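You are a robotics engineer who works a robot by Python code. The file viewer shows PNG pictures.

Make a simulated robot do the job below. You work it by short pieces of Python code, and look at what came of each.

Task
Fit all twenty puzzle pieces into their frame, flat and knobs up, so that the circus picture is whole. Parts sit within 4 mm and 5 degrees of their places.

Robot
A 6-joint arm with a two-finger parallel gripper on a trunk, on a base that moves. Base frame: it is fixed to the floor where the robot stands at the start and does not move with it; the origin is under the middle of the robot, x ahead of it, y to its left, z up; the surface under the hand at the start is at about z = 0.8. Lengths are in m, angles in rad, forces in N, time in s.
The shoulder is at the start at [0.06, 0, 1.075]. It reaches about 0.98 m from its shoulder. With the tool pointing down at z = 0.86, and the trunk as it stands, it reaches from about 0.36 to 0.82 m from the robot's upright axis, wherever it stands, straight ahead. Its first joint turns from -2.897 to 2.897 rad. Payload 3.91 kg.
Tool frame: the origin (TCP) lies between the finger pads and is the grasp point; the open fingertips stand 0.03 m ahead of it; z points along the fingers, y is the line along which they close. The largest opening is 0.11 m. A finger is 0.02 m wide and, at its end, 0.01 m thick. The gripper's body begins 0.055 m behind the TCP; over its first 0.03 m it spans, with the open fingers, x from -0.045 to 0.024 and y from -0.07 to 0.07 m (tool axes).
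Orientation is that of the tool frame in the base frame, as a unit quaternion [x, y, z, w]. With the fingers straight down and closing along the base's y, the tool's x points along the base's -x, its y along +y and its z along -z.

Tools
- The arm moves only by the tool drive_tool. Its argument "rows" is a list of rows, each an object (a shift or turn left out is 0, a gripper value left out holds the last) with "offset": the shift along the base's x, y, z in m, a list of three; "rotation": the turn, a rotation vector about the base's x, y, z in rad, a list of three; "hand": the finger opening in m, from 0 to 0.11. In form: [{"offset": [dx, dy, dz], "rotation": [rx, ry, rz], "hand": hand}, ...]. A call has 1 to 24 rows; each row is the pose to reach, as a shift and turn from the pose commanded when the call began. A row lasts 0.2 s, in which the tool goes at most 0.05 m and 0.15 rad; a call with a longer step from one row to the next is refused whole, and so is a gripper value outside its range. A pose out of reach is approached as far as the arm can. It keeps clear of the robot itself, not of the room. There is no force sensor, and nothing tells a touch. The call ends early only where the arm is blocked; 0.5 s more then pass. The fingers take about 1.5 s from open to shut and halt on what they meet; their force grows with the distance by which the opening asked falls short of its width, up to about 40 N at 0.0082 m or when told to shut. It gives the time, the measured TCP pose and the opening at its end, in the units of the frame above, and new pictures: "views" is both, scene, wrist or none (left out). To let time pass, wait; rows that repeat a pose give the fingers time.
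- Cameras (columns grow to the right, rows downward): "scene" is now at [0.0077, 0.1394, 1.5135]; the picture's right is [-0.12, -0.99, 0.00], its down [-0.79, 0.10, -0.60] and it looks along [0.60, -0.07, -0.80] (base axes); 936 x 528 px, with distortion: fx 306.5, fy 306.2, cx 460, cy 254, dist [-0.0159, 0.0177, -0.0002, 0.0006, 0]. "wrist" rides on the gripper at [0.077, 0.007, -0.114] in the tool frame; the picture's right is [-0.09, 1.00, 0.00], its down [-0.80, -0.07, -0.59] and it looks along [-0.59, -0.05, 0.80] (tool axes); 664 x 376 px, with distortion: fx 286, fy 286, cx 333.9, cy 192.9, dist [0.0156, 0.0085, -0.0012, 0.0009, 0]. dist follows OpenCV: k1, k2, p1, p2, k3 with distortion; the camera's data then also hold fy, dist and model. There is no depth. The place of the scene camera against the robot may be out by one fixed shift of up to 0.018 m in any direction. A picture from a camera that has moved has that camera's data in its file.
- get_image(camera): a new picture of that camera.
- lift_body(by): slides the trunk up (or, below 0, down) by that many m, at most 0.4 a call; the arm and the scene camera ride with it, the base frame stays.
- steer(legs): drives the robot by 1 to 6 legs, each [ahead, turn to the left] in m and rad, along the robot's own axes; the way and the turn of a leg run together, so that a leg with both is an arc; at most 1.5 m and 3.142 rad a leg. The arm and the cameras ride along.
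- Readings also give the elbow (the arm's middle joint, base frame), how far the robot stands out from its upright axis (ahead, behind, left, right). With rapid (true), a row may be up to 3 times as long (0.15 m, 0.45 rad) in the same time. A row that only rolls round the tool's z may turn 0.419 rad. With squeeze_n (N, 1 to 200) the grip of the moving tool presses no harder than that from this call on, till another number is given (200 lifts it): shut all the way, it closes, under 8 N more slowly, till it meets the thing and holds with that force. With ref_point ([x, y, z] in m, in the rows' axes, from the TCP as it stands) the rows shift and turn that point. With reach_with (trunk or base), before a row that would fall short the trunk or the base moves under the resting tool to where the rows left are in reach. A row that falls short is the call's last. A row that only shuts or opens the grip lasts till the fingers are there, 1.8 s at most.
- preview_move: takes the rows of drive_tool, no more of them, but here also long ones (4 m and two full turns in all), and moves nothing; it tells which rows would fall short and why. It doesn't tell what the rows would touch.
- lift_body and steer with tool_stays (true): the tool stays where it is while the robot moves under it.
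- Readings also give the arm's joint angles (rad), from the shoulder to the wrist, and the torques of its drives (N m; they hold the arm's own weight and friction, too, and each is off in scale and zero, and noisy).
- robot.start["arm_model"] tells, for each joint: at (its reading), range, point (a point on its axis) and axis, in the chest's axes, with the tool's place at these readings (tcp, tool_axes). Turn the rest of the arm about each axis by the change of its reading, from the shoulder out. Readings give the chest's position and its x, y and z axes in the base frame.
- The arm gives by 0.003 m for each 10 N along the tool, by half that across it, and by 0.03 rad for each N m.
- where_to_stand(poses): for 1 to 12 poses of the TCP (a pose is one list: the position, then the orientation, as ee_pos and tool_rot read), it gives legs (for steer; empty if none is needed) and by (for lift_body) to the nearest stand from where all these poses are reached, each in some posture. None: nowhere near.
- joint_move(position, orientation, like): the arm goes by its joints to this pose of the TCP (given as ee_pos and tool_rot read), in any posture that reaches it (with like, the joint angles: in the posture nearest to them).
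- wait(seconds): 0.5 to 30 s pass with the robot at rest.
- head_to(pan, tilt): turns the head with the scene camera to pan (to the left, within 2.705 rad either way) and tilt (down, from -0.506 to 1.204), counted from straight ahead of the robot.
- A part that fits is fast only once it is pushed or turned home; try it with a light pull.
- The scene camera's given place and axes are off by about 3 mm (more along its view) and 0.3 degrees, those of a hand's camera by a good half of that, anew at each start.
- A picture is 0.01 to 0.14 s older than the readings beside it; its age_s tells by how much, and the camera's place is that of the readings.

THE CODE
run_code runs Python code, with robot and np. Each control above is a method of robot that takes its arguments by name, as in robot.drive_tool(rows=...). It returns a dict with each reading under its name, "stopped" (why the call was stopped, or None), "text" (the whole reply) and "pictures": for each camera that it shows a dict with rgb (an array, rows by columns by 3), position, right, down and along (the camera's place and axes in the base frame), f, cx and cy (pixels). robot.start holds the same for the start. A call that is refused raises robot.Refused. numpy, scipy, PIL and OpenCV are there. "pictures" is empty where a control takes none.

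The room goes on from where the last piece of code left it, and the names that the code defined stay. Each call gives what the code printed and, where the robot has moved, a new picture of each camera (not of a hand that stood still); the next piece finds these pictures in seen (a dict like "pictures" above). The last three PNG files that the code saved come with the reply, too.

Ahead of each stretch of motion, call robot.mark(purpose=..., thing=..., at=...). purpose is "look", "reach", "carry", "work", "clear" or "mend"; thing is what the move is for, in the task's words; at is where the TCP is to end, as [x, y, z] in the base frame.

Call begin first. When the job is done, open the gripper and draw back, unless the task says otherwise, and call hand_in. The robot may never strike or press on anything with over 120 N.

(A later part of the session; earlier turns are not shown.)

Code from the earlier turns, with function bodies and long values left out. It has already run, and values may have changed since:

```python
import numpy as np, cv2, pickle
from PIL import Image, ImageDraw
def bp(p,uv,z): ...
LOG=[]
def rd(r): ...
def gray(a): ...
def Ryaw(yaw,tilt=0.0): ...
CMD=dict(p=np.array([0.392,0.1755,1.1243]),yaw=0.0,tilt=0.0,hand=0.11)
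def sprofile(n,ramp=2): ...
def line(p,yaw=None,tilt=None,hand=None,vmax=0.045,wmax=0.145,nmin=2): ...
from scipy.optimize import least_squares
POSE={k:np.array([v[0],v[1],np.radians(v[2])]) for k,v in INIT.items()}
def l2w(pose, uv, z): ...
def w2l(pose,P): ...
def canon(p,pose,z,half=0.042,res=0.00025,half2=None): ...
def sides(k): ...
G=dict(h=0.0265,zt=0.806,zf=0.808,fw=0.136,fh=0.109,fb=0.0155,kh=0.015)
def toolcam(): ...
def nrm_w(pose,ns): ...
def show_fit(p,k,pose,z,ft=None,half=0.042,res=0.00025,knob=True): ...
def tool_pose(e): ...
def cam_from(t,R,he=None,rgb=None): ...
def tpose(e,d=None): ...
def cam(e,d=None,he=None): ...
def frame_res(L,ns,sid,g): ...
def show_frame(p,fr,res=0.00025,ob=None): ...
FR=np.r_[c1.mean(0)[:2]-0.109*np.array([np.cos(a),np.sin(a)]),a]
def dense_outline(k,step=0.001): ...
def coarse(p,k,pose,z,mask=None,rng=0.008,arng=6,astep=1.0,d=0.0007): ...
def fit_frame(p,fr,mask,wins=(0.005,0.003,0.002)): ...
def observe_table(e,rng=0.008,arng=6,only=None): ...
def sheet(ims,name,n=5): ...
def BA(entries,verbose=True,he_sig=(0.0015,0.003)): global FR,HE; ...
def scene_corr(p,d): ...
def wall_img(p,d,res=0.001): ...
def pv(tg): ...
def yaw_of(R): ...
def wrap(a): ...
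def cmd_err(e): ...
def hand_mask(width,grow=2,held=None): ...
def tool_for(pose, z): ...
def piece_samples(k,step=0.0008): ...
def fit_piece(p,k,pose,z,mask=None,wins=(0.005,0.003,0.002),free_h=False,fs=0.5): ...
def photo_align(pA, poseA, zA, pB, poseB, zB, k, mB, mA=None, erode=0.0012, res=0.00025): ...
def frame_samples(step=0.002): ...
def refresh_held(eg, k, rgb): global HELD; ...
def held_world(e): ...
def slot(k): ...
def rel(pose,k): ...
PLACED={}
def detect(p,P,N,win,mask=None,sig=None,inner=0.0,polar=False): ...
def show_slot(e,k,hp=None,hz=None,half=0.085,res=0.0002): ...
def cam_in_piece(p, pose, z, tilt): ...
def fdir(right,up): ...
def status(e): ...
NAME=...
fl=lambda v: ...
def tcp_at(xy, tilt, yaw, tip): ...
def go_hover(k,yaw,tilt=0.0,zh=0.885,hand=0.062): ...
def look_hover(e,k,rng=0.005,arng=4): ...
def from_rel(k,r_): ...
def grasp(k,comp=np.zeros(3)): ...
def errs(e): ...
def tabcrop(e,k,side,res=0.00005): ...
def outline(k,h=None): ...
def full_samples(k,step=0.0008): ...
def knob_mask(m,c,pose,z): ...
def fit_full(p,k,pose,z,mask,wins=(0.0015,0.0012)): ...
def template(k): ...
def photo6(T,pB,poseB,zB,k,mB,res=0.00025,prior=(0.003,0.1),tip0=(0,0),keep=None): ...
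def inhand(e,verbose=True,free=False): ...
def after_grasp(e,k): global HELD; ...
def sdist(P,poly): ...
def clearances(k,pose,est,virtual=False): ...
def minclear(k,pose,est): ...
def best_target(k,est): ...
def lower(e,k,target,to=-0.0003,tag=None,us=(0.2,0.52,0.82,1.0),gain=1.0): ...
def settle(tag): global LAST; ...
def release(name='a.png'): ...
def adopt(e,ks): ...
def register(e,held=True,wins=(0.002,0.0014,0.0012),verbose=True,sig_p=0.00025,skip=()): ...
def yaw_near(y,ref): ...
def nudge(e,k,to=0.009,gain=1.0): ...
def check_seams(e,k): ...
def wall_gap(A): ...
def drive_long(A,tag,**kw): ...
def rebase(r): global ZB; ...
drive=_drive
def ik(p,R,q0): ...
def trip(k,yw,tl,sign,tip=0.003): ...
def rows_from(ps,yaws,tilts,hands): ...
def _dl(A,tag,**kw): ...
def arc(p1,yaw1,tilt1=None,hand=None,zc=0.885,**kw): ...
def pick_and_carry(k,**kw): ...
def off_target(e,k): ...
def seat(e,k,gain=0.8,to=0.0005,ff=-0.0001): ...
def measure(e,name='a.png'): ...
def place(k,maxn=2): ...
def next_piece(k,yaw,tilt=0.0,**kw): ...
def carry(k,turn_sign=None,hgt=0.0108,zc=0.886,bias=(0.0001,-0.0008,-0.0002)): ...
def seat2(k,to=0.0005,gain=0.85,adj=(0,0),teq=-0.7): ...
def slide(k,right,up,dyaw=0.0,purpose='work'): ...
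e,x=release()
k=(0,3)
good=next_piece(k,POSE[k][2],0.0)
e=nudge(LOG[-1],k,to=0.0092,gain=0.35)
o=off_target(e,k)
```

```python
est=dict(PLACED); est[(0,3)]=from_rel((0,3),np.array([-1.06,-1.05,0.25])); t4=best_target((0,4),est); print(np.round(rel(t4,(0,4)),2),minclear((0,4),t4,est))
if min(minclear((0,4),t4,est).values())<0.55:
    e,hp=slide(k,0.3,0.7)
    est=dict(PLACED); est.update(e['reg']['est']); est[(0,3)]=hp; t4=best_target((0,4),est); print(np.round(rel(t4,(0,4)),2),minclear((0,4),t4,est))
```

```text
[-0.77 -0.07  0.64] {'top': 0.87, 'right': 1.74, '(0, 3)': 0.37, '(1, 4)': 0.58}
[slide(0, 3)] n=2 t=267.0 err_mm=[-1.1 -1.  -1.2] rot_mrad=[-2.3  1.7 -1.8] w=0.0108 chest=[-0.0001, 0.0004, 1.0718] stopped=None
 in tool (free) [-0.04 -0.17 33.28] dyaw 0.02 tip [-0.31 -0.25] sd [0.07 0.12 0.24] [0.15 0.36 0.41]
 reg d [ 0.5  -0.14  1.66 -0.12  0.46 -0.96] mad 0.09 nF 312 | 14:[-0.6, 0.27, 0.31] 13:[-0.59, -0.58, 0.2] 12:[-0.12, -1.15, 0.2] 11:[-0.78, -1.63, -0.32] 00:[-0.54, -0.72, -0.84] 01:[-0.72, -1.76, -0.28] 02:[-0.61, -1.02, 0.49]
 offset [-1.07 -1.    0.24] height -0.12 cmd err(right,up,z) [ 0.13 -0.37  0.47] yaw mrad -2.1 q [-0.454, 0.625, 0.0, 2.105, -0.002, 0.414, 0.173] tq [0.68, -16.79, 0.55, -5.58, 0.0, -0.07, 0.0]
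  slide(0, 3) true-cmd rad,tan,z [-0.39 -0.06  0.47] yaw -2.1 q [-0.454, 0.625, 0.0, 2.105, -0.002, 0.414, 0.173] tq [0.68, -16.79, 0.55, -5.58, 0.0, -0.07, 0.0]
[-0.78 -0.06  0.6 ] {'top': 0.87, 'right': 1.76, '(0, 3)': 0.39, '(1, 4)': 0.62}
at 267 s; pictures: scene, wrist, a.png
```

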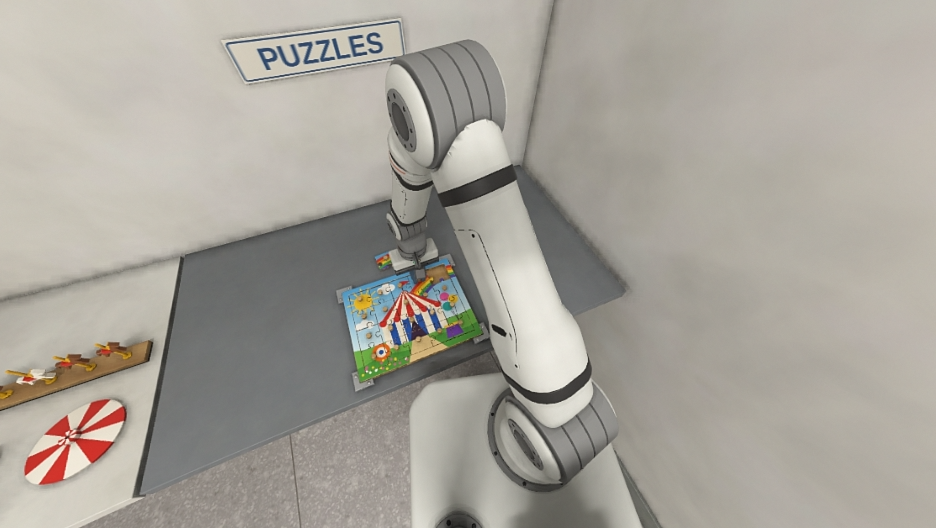

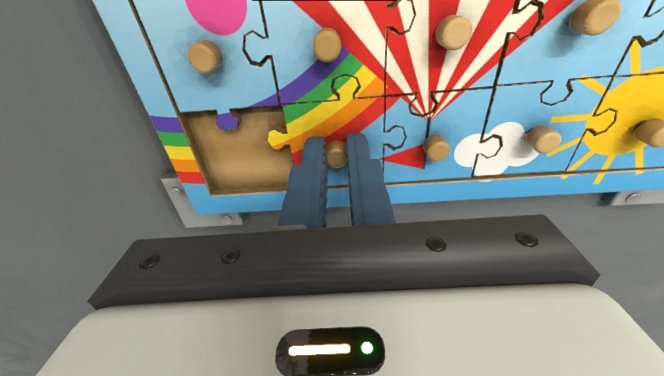

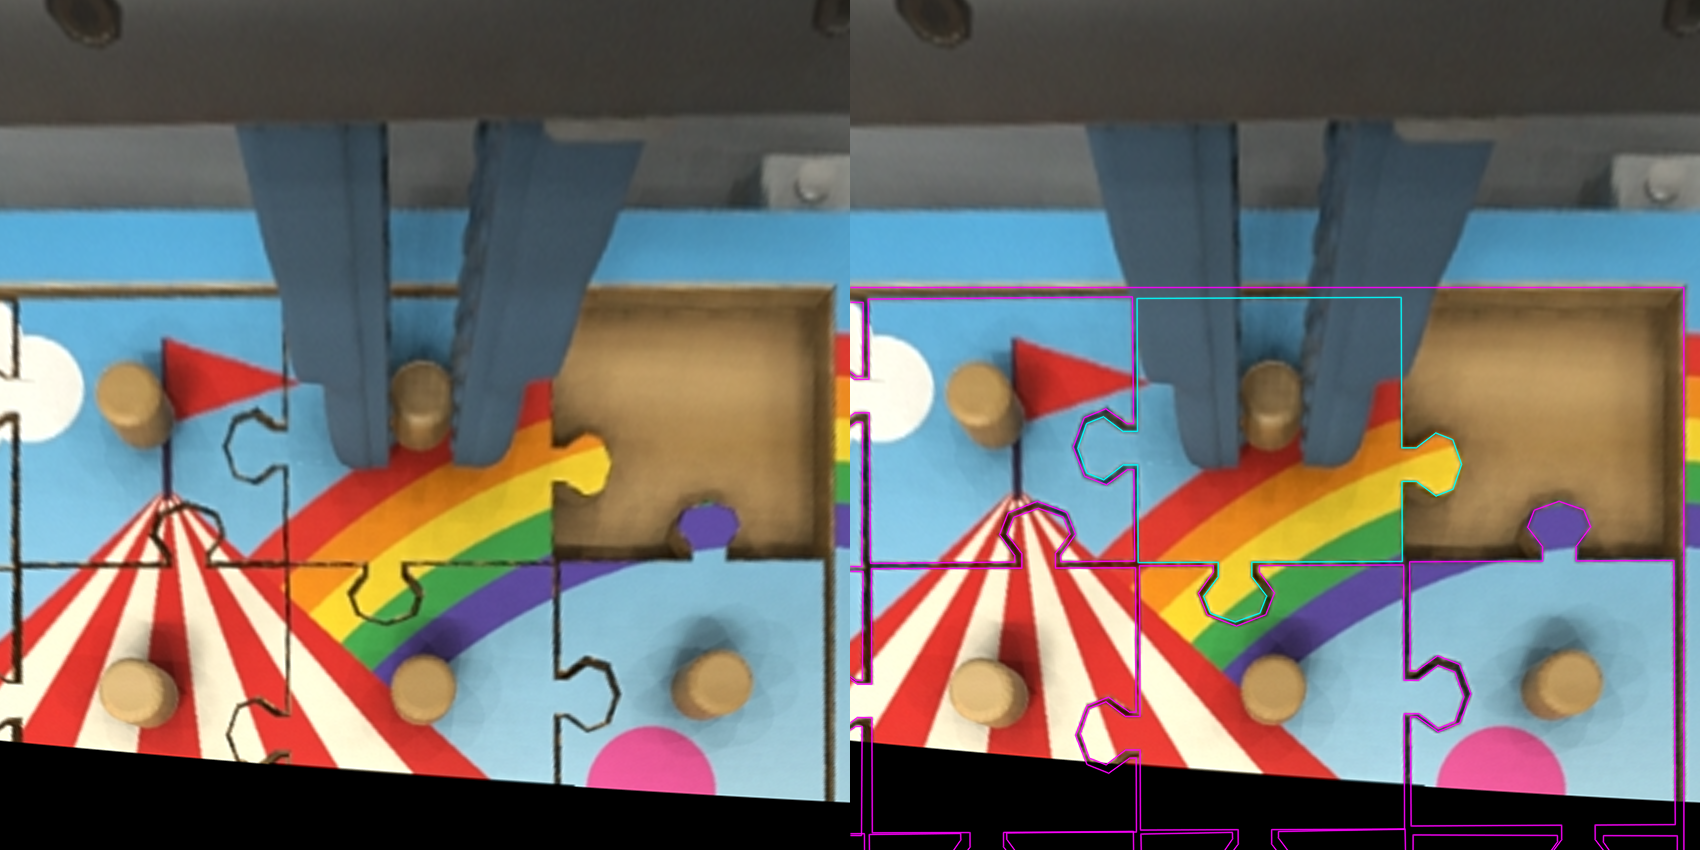

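```python
p=CMD['p']+np.r_[fdir(0,0.15)[:2],0.0010]
robot.mark(purpose='work',thing=NAME[k],at=fl(p))
e=drive([p],[CMD['yaw']],[CMD['tilt']],[CMD['hand']],tag=f'ease{k}')
x=inhand(e,free=True); register(e,sig_p=0.0004); hp,hz=status(e); errs(e)
est=dict(PLACED); est.update(e['reg']['est']); est[(0,3)]=hp; t4=best_target((0,4),est); print(np.round(rel(t4,(0,4)),2),minclear((0,4),t4,est))
```

```text
[ease(0, 3)] n=1 t=267.4 err_mm=[ 0.1 -0.6 -0.4] rot_mrad=[-2.3  1.7 -1.8] w=0.0108 chest=[0.0003, 0.0004, 1.0717] stopped=None
 in tool (free) [ 0.08 -0.08 33.14] dyaw -0.02 tip [-0.03 -0.2 ] sd [0.07 0.12 0.24] [0.15 0.37 0.41]
 reg d [-0.11  0.03  0.19 -0.9   0.81 -0.15] mad 0.09 nF 310 | 14:[-0.62, 0.21, 0.33] 13:[-0.6, -0.63, 0.19] 12:[-0.13, -1.24, 0.24] 11:[-0.78, -1.7, -0.26] 00:[-0.63, -0.78, -0.81] 01:[-0.77, -1.79, -0.28] 02:[-0.65, -1.06, 0.5]
 offset [-0.97 -0.62  0.24] height 0.13 cmd err(right,up,z) [ 0.23 -0.18 -0.28] yaw mrad -2.1 q [-0.456, 0.623, 0.0, 2.107, -0.002, 0.415, 0.175] tq [0.28, -18.81, 0.26, -5.27, -0.01, 0.15, 0.06]
  ease(0, 3) true-cmd rad,tan,z [-0.22 -0.2  -0.28] yaw -2.1 q [-0.456, 0.623, 0.0, 2.107, -0.002, 0.415, 0.175] tq [0.28, -18.81, 0.26, -5.27, -0.01, 0.15, 0.06]
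[-0.72  0.03  0.36] {'top': 0.89, 'right': 1.81, '(0, 3)': 0.61, '(1, 4)': 0.76}
at 267 s; pictures: scene, wrist
```

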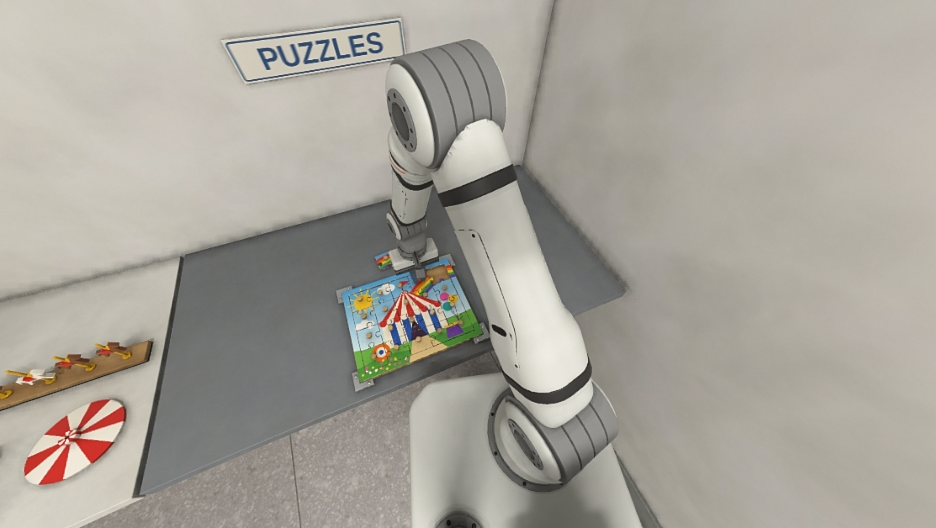

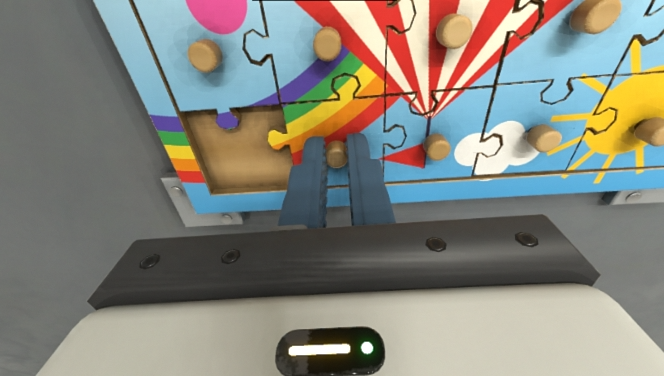

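```python
e,x=release(); assert abs(x[3]-G['zf'])<0.0015
k=(0,4); good=next_piece(k,POSE[k][2],0.0); print(good)
```

```text
[open(0, 3)] n=1 t=268.0 err_mm=[ 0.2 -0.6 -0.6] rot_mrad=[-2.3  1.7 -1.8] w=0.0236 chest=[0.0004, 0.0004, 1.0718] stopped=None
 reg d [-0.17  0.03  0.53 -0.83  0.72  0.12] mad 0.09 nF 298 | 14:[-0.61, 0.26, 0.32] 13:[-0.58, -0.59, 0.2] 12:[-0.08, -1.22, 0.26] 11:[-0.73, -1.69, -0.27] 00:[-0.57, -0.78, -0.81] 01:[-0.73, -1.79, -0.27] 02:[-0.63, -1.05, 0.51]
 released: offset [-0.98 -0.71  0.25] free fit [-0.98 -0.71  0.2 ] height -0.02 tip [-0.14 -0.05]
  open(0, 3) true-cmd rad,tan,z [-0.19 -0.21 -0.1 ] yaw -1.8 q [-0.456, 0.623, 0.0, 2.107, -0.002, 0.415, 0.175] tq [-0.4, -19.02, 0.53, -5.27, 0.0, 0.07, 0.05]
[hover(0, 4)] n=8 t=270.1 err_mm=[-1.1 -1.8 -0.7] rot_mrad=[-3.2 -4.7 -1.3] w=0.0616 chest=[0.0003, 0.0005, 1.0718] stopped=None
  hover(0, 4) (0, 4) [546.2 288.2] 20.8 mad 0.11 [63, 63, 38, 42] sc 74 ppm 1.4
 seams (model, seen) [(3.5, 3.5), (-7.0, -7.0)]
True
at 270 s; pictures: scene, wrist, a.png, b.png
```

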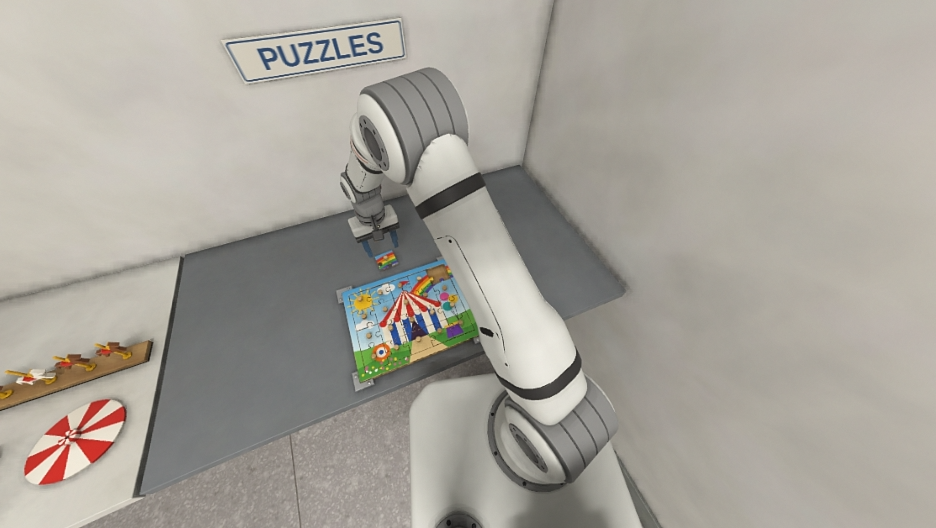

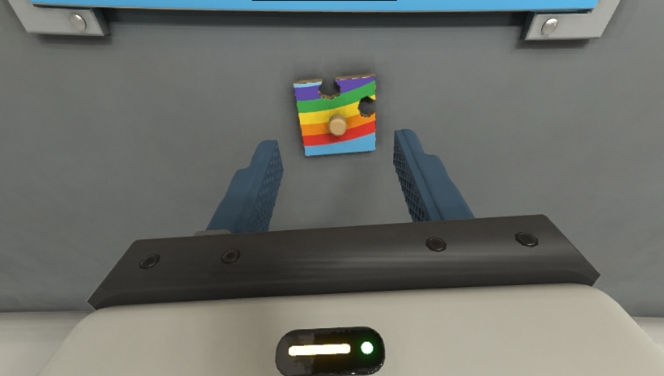

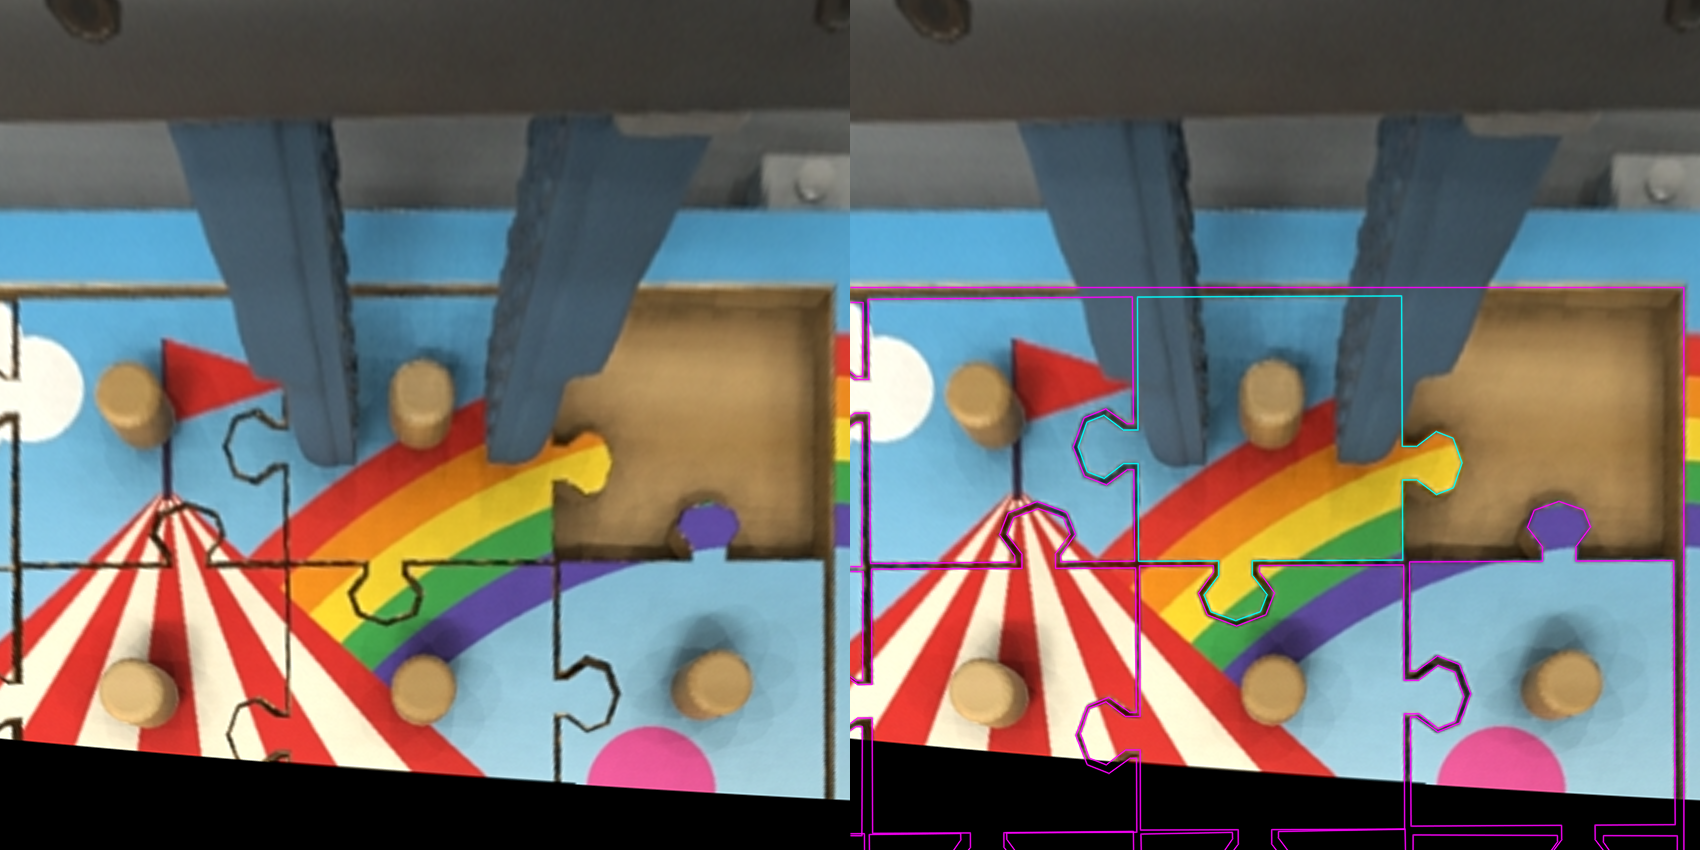

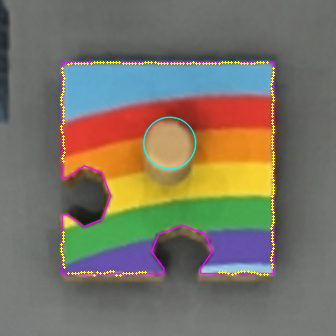

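```python
e=pick_and_carry(k,bias=(0.0003,-0.0010,-0.0001)); print(off_target(e,k)); errs(e)
```

```text
[grasp(0, 4)] n=6 t=272.7 err_mm=[-0.8 -2.1 -1.8] rot_mrad=[ 3.9  0.7 -1.3] w=0.0109 chest=[0.0003, 0.0005, 1.0718] stopped=None
 in tool (free) [-0.66 -0.14 32.8 ] dyaw 0.24 tip [-0.74  0.11] sd [0.18 0.08 0.35] [0.29 0.68 0.45]
 in tool [-0.55 -0.12 32.57] dyaw -0.0 tip [-0.05  0.1 ] sd [0.12 0.07 0.24] [0.12 0.21 0.19]
 grasp: width 0.0109 moved [-0.65 -1.84] -0.07 z-zt -0.66
  grasp(0, 4) true-cmd rad,tan,z [-2.06 -1.08 -1.89] yaw -1.0 q [-0.534, 0.803, 0.0, 1.705, 0.002, 0.632, 0.171] tq [0.05, -23.23, 0.31, -7.03, -0.06, 0.0, 0.11]
[over(0, 4)] n=11 t=275.3 err_mm=[ 2.1  0.1 -1.7] rot_mrad=[-2.5  3.7  4.2] w=0.0109 chest=[0.0003, 0.0005, 1.0718] stopped=None
[rest(0, 4)] t=275.8 err_mm=[ 2.3  0.2 -1.5] rot_mrad=[-2.5  3.7  4.2]
 in tool (free) [-0.44 -0.12 32.37] dyaw 0.48 tip [-1.26  0.56] sd [0.19 0.08 0.37] [0.29 0.67 0.47]
 reg d [-0.54 -1.03  0.68  0.59  0.7   0.07] mad 0.08 nF 239 | 14:[-0.64, 0.16, 0.36] 13:[-0.61, -0.75, 0.33] 12:[-0.15, -1.2, 0.25] 11:[-0.8, -1.69, -0.26] 01:[-0.79, -1.87, -0.11] 02:[-0.72, -1.06, 0.45] 03:[-0.92, -0.79, 0.25]
 offset [-0.1   0.23  0.66] height 10.15 cmd err(right,up,z) [ 1.51  0.71 -0.77] yaw mrad 3.9 q [-0.332, 0.593, 0.0, 2.128, 0.0, 0.422, 0.052] tq [0.03, -18.23, 0.25, -5.23, 0.0, 0.09, 0.09]
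 clearance {'top': 0.56, 'right': 1.06, '(0, 3)': 0.04, '(1, 4)': 0.24}
(np.float64(0.6900976756979854), np.float64(0.11349024931038176), 0.04, 0.59)
  rest(0, 4) true-cmd rad,tan,z [ 0.61 -1.55 -0.77] yaw 3.9 q [-0.332, 0.593, 0.0, 2.128, 0.0, 0.422, 0.052] tq [0.03, -18.23, 0.25, -5.23, 0.0, 0.09, 0.09]
at 276 s; pictures: scene, wrist, a.png
```

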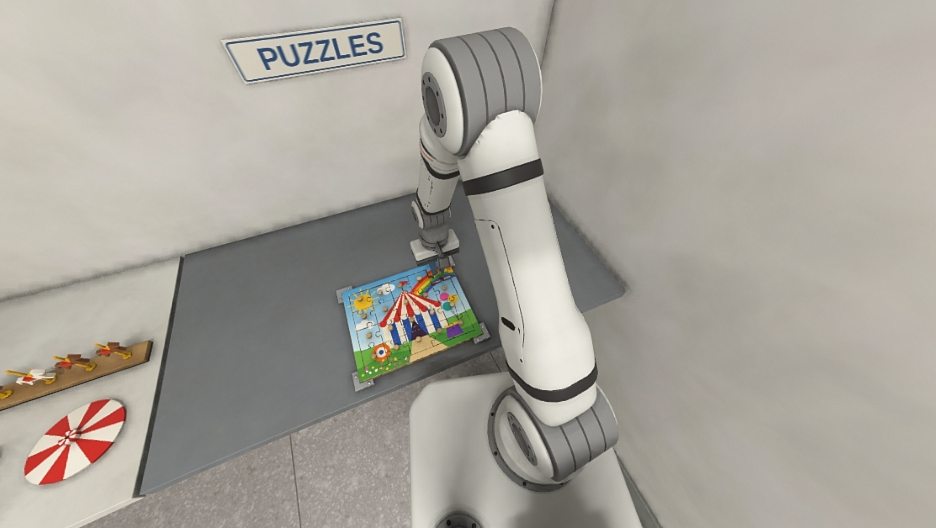

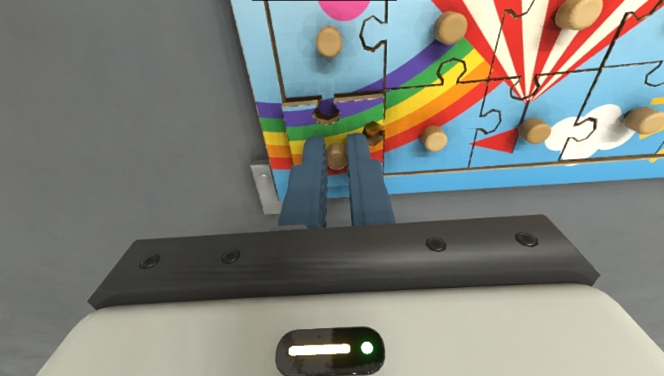

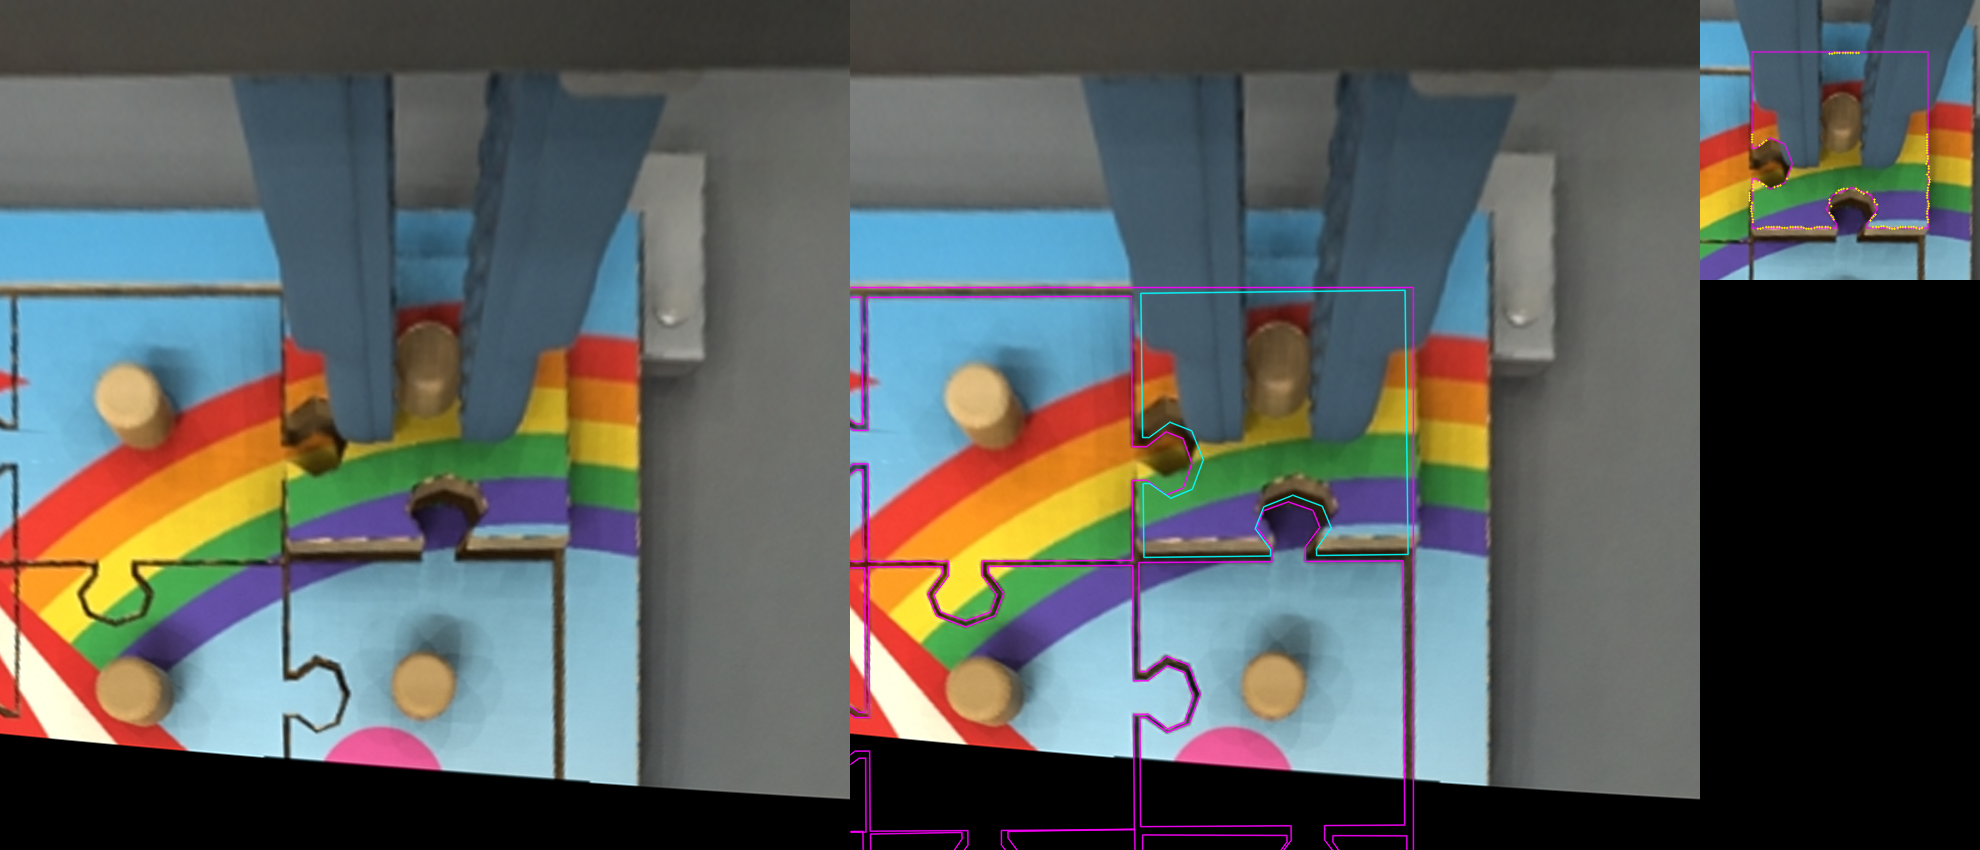

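```python
ok=seat2(k,gain=0.7,teq=-0.8); print(ok)
```

```text
target [-0.74 -0.04  0.44] {'top': 0.93, 'right': 1.8, '(0, 3)': 0.59, '(1, 4)': 0.73}
 expected drift rad,tan -0.02 0.55
 correction rad,tan,z [-0.15  0.07 -9.65] deg -0.15
[down(0, 4)] n=5 t=277.1 err_mm=[1.1 0.2 0.4] rot_mrad=[-0.3  2.  -1.4] w=0.0109 chest=[0.0004, 0.0004, 1.0718] stopped=None
 in tool (free) [-0.05  0.13 31.77] dyaw 0.33 tip [-0.29  0.95] sd [0.18 0.08 0.35] [0.29 0.66 0.45]
 reg d [-0.48 -1.03  0.57 -0.38  0.82 -0.04] mad 0.08 nF 232 | 14:[-0.63, 0.09, 0.27] 13:[-0.65, -0.8, 0.33] 12:[-0.19, -1.23, 0.21] 01:[-0.89, -1.84, -0.11] 02:[-0.78, -1.08, 0.49] 03:[-0.97, -0.76, 0.32]
 offset [-0.43  0.09  0.14] height 1.75 cmd err(right,up,z) [1.26 0.7  0.47] yaw mrad -2.3 q [-0.332, 0.614, 0.0, 2.126, 0.002, 0.403, 0.061] tq [-0.28, -18.46, 0.48, -5.72, -0.06, 0.09, 0.1]
  down(0, 4) true-cmd rad,tan,z [ 0.61 -1.3   0.47] yaw -2.3 q [-0.332, 0.614, 0.0, 2.126, 0.002, 0.403, 0.061] tq [-0.28, -18.46, 0.48, -5.72, -0.06, 0.09, 0.1]
 seated height 2.14 tip 1.0
True
at 277 s; pictures: scene, wrist, a.png
```

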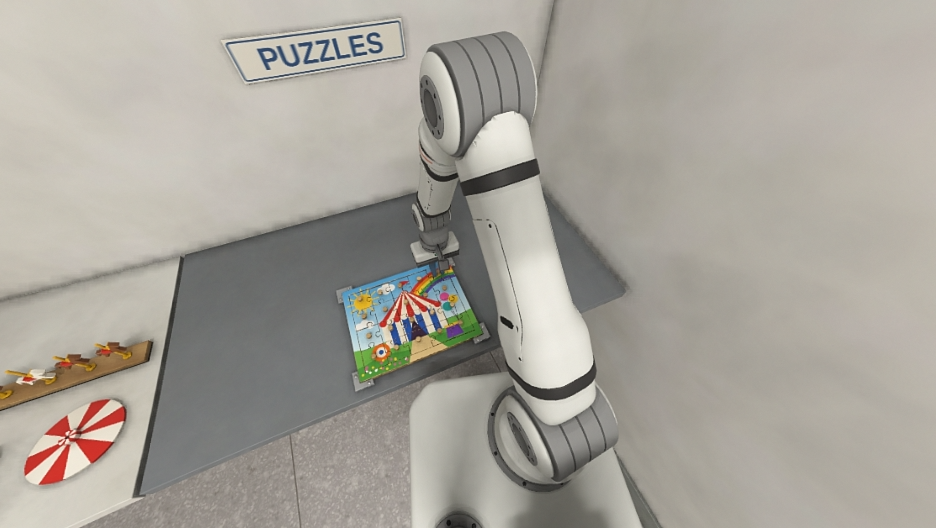

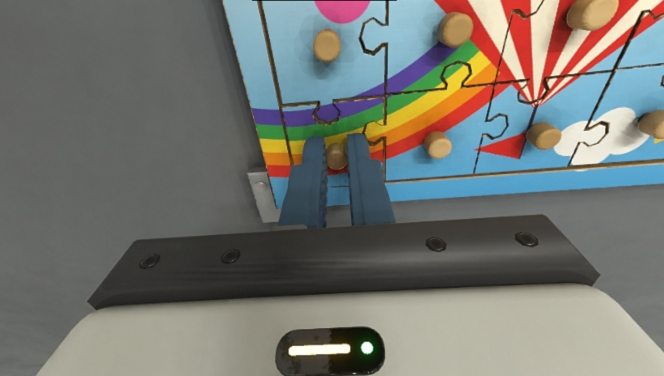

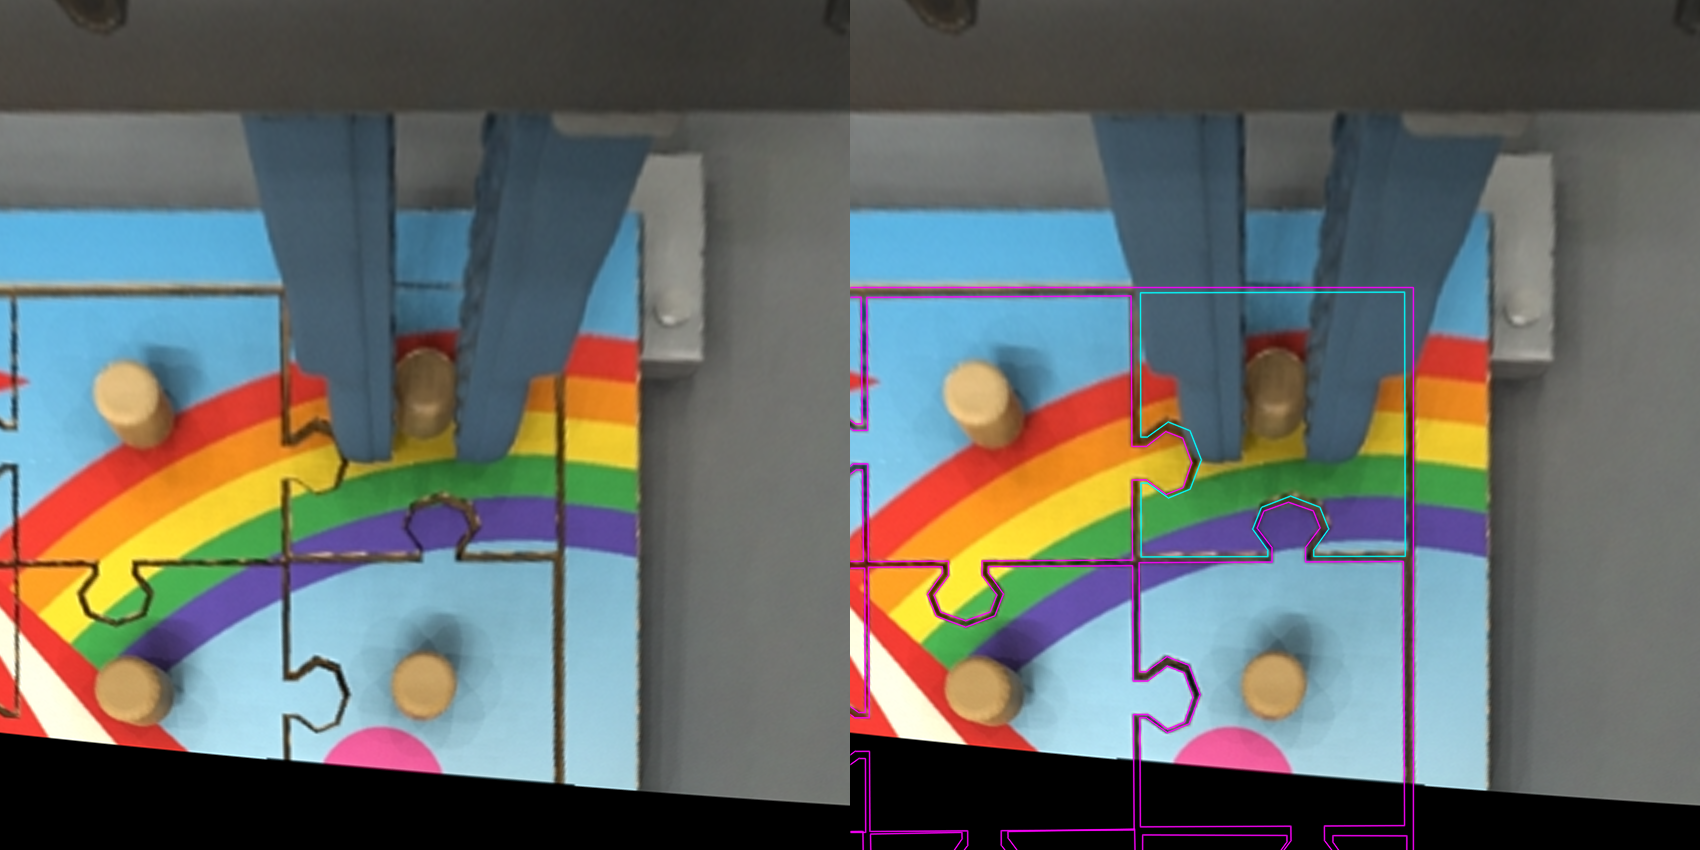

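```python
p=CMD['p']+[0,0,-0.0017]
robot.mark(purpose='carry',thing=NAME[k],at=fl(p))
e=drive([p],[CMD['yaw']],[CMD['tilt']],[CMD['hand']],tag=f'home{k}')
x=inhand(e,free=True); register(e,sig_p=0.0004); hp,hz=status(e)
if hz-G['zf']<0.0015 and np.degrees(np.linalg.norm(x[4:]))<2.5:
    e,x=release(); print(x[3]-G['zf'])
```

```text
[home(0, 4)] n=1 t=277.6 err_mm=[ 2.1 -0.6 -0.1] rot_mrad=[-0.3  2.  -1.4] w=0.0109 chest=[0.0002, 0.0004, 1.0718] stopped=None
 in tool (free) [-0.27  0.07 32.06] dyaw 0.29 tip [-0.17  0.28] sd [0.18 0.08 0.35] [0.29 0.67 0.46]
 reg d [-0.55 -0.44  1.04 -0.4   1.07 -0.62] mad 0.09 nF 242 | 14:[-0.65, 0.07, 0.23] 13:[-0.63, -0.83, 0.31] 12:[-0.18, -1.27, 0.19] 01:[-0.89, -1.86, -0.08] 02:[-0.79, -1.12, 0.49] 03:[-0.95, -0.72, 0.43]
 offset [-0.68  0.28  0.15] height 0.55 cmd err(right,up,z) [1.   0.88 0.98] yaw mrad -2.2 q [-0.333, 0.616, 0.0, 2.126, 0.0, 0.401, 0.061] tq [0.07, -16.48, 0.25, -5.11, 0.07, -0.06, 0.05]
[open(0, 4)] n=1 t=278.4 err_mm=[ 2.4 -0.7  0.1] rot_mrad=[-0.3  2.  -1.4] w=0.0237 chest=[0.0003, 0.0004, 1.0717] stopped=None
 reg d [-0.68 -0.08 -0.26 -0.72  0.95  0.38] mad 0.08 nF 231 | 14:[-0.67, 0.1, 0.32] 13:[-0.65, -0.83, 0.38] 12:[-0.22, -1.26, 0.23] 01:[-0.97, -1.88, -0.15] 02:[-0.83, -1.1, 0.48] 03:[-1.0, -0.71, 0.45]
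 released: offset [-0.88  0.48  0.43] free fit [-1.07 -0.21  0.45] height 1.41 tip [-0.41  0.59]
  open(0, 4) true-cmd rad,tan,z [ 0.9  -1.07 -0.43] yaw -2.0 q [-0.333, 0.62, 0.0, 2.126, 0.0, 0.4, 0.061] tq [0.08, -19.02, 0.3, -4.93, -0.02, 0.03, 0.02]
0.0014137008156628328
at 278 s; pictures: scene, wrist, a.png
```

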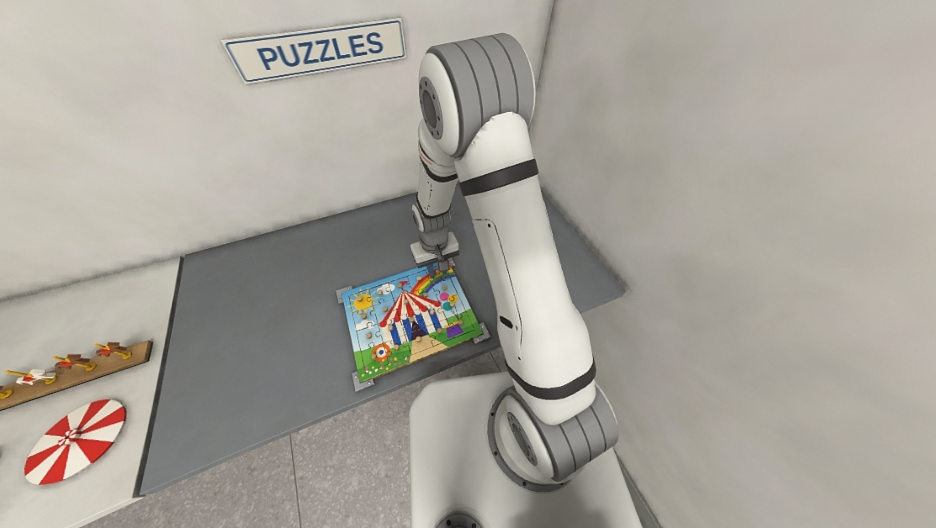

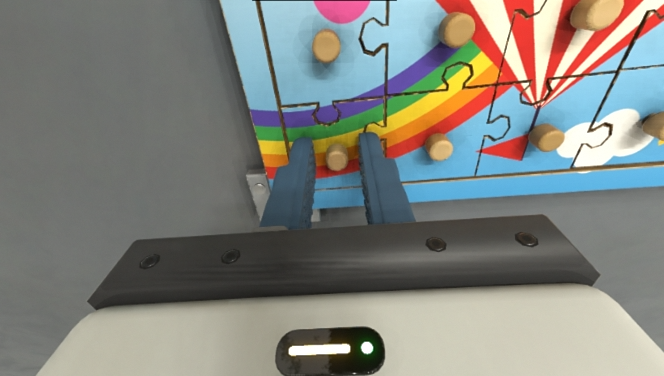

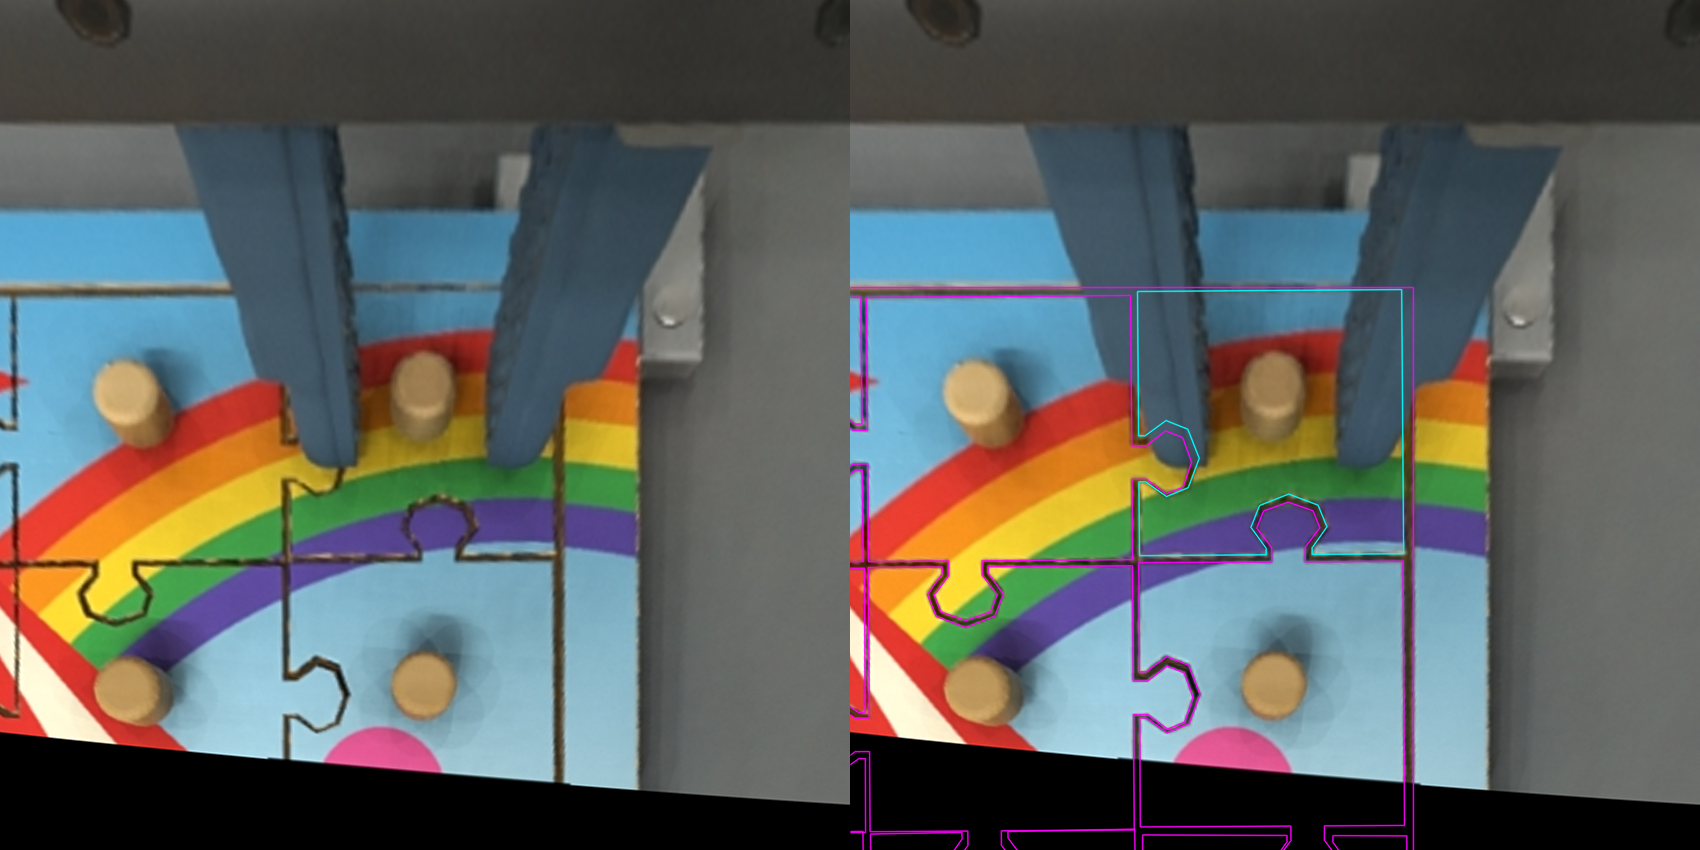

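```python
e=LOG[-1]; c=cam(e); m=hand_mask(e['r']['width'])
for kk in PLACED: m=knob_mask(m,c,PLACED[kk],G['zf'])
def edge_height(c,m,kk):
    pts,ns=full_samples(kk,0.0008); ps=PLACED[kk]
    uv,ok,st,ppm=detect(c,l2w(ps,pts,G['zf']),nrm_w(ps,ns),0.0012,m,inner=0.15,polar=True); ok&=(ppm>0.6)
    f=lambda x:((w2l(x[:3],bp(c,uv[ok],x[3]))-pts[ok])*ns[ok]).sum(1)*1e3
    s=least_squares(f,np.r_[ps,G['zf']],x_scale=1e-3,loss='soft_l1',f_scale=0.15)
    return int(ok.sum()),np.round(rel(s.x[:3],kk),2),round((s.x[3]-G['zf'])*1e3,2)
for kk in [(0,4),(0,3),(1,4),(1,3),(0,2)]: print(kk,edge_height(c,m,kk))
n_=np.array([np.cos(FR[2]),np.sin(FR[2])])
for back,z in ((0.045,1.02),(0.03,1.02),(0.05,1.04)):
    p1=np.r_[FR[:2]-n_*back,z]; p0=CMD['p']; u=np.array([0,0,0.06,0.2,0.38,0.58,0.76,0.9,0.98,1.0]); w=np.array([0.06,0.2,0.38,0.54,0.68,0.8,0.9,0.96,0.99,1.0])
    ps=[np.r_[p0[:2]+(p1[:2]-p0[:2])*a,p0[2]+(p1[2]-p0[2])*b] for a,b in zip(u,w)]
    print(np.round(p1,3),robot.preview_move(rows=rows_from(ps,[CMD['yaw']]*10,[0]*10,[0.024]*2+[0.11]*8))['text'][:300])
```

```text
(0, 4) (147, array([-0.92,  0.26,  0.81]), np.float64(-0.07))
(0, 3) (212, array([-1.06, -0.63,  0.48]), np.float64(-0.13))
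(1, 4) (179, array([-0.64,  0.09,  0.46]), np.float64(-0.21))
(1, 3) (167, array([-0.73, -0.77,  0.38]), np.float64(-0.25))
(0, 2) (277, array([-0.85, -1.09,  0.47]), np.float64(-0.03))
[0.326 0.213 1.02 ] every row is in reach
[0.34  0.217 1.02 ] every row is in reach
[0.321 0.212 1.04 ] every row is in reach
at 278 s; pictures: scene, wrist
```

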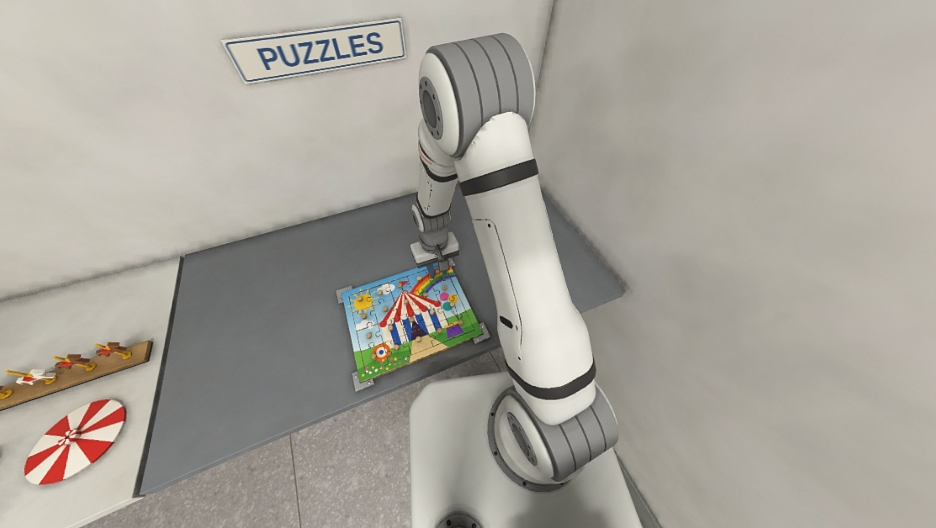

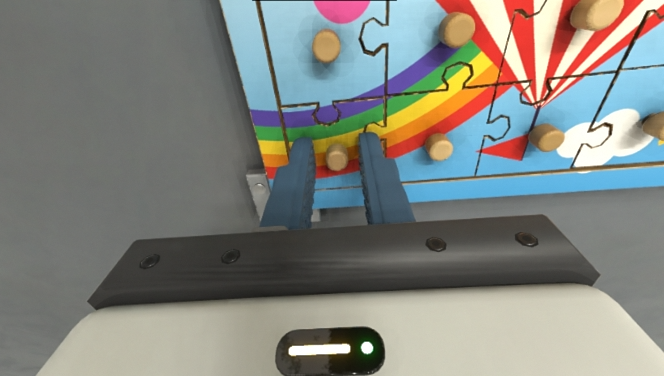

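```python
p1=np.r_[FR[:2]-n_*0.045,1.02]; p0=CMD['p'].copy()
ps=[np.r_[p0[:2]+(p1[:2]-p0[:2])*a,p0[2]+(p1[2]-p0[2])*b] for a,b in zip(u,w)]
robot.mark(purpose='clear',thing='puzzle',at=fl(p1))
e=drive(ps,[CMD['yaw']]*10,[0]*10,[0.024]*2+[0.11]*8,tag='retreat')
Image.fromarray(show_frame(cam(e),FR)).save('a.png')
```

```text
[retreat] n=10 t=280.9 err_mm=[1.7 0.1 0.1] rot_mrad=[-0.3  2.  -3.4] w=0.1096 chest=[0.0003, 0.0005, 1.0718] stopped=None
at 281 s; pictures: scene, wrist, a.png
```

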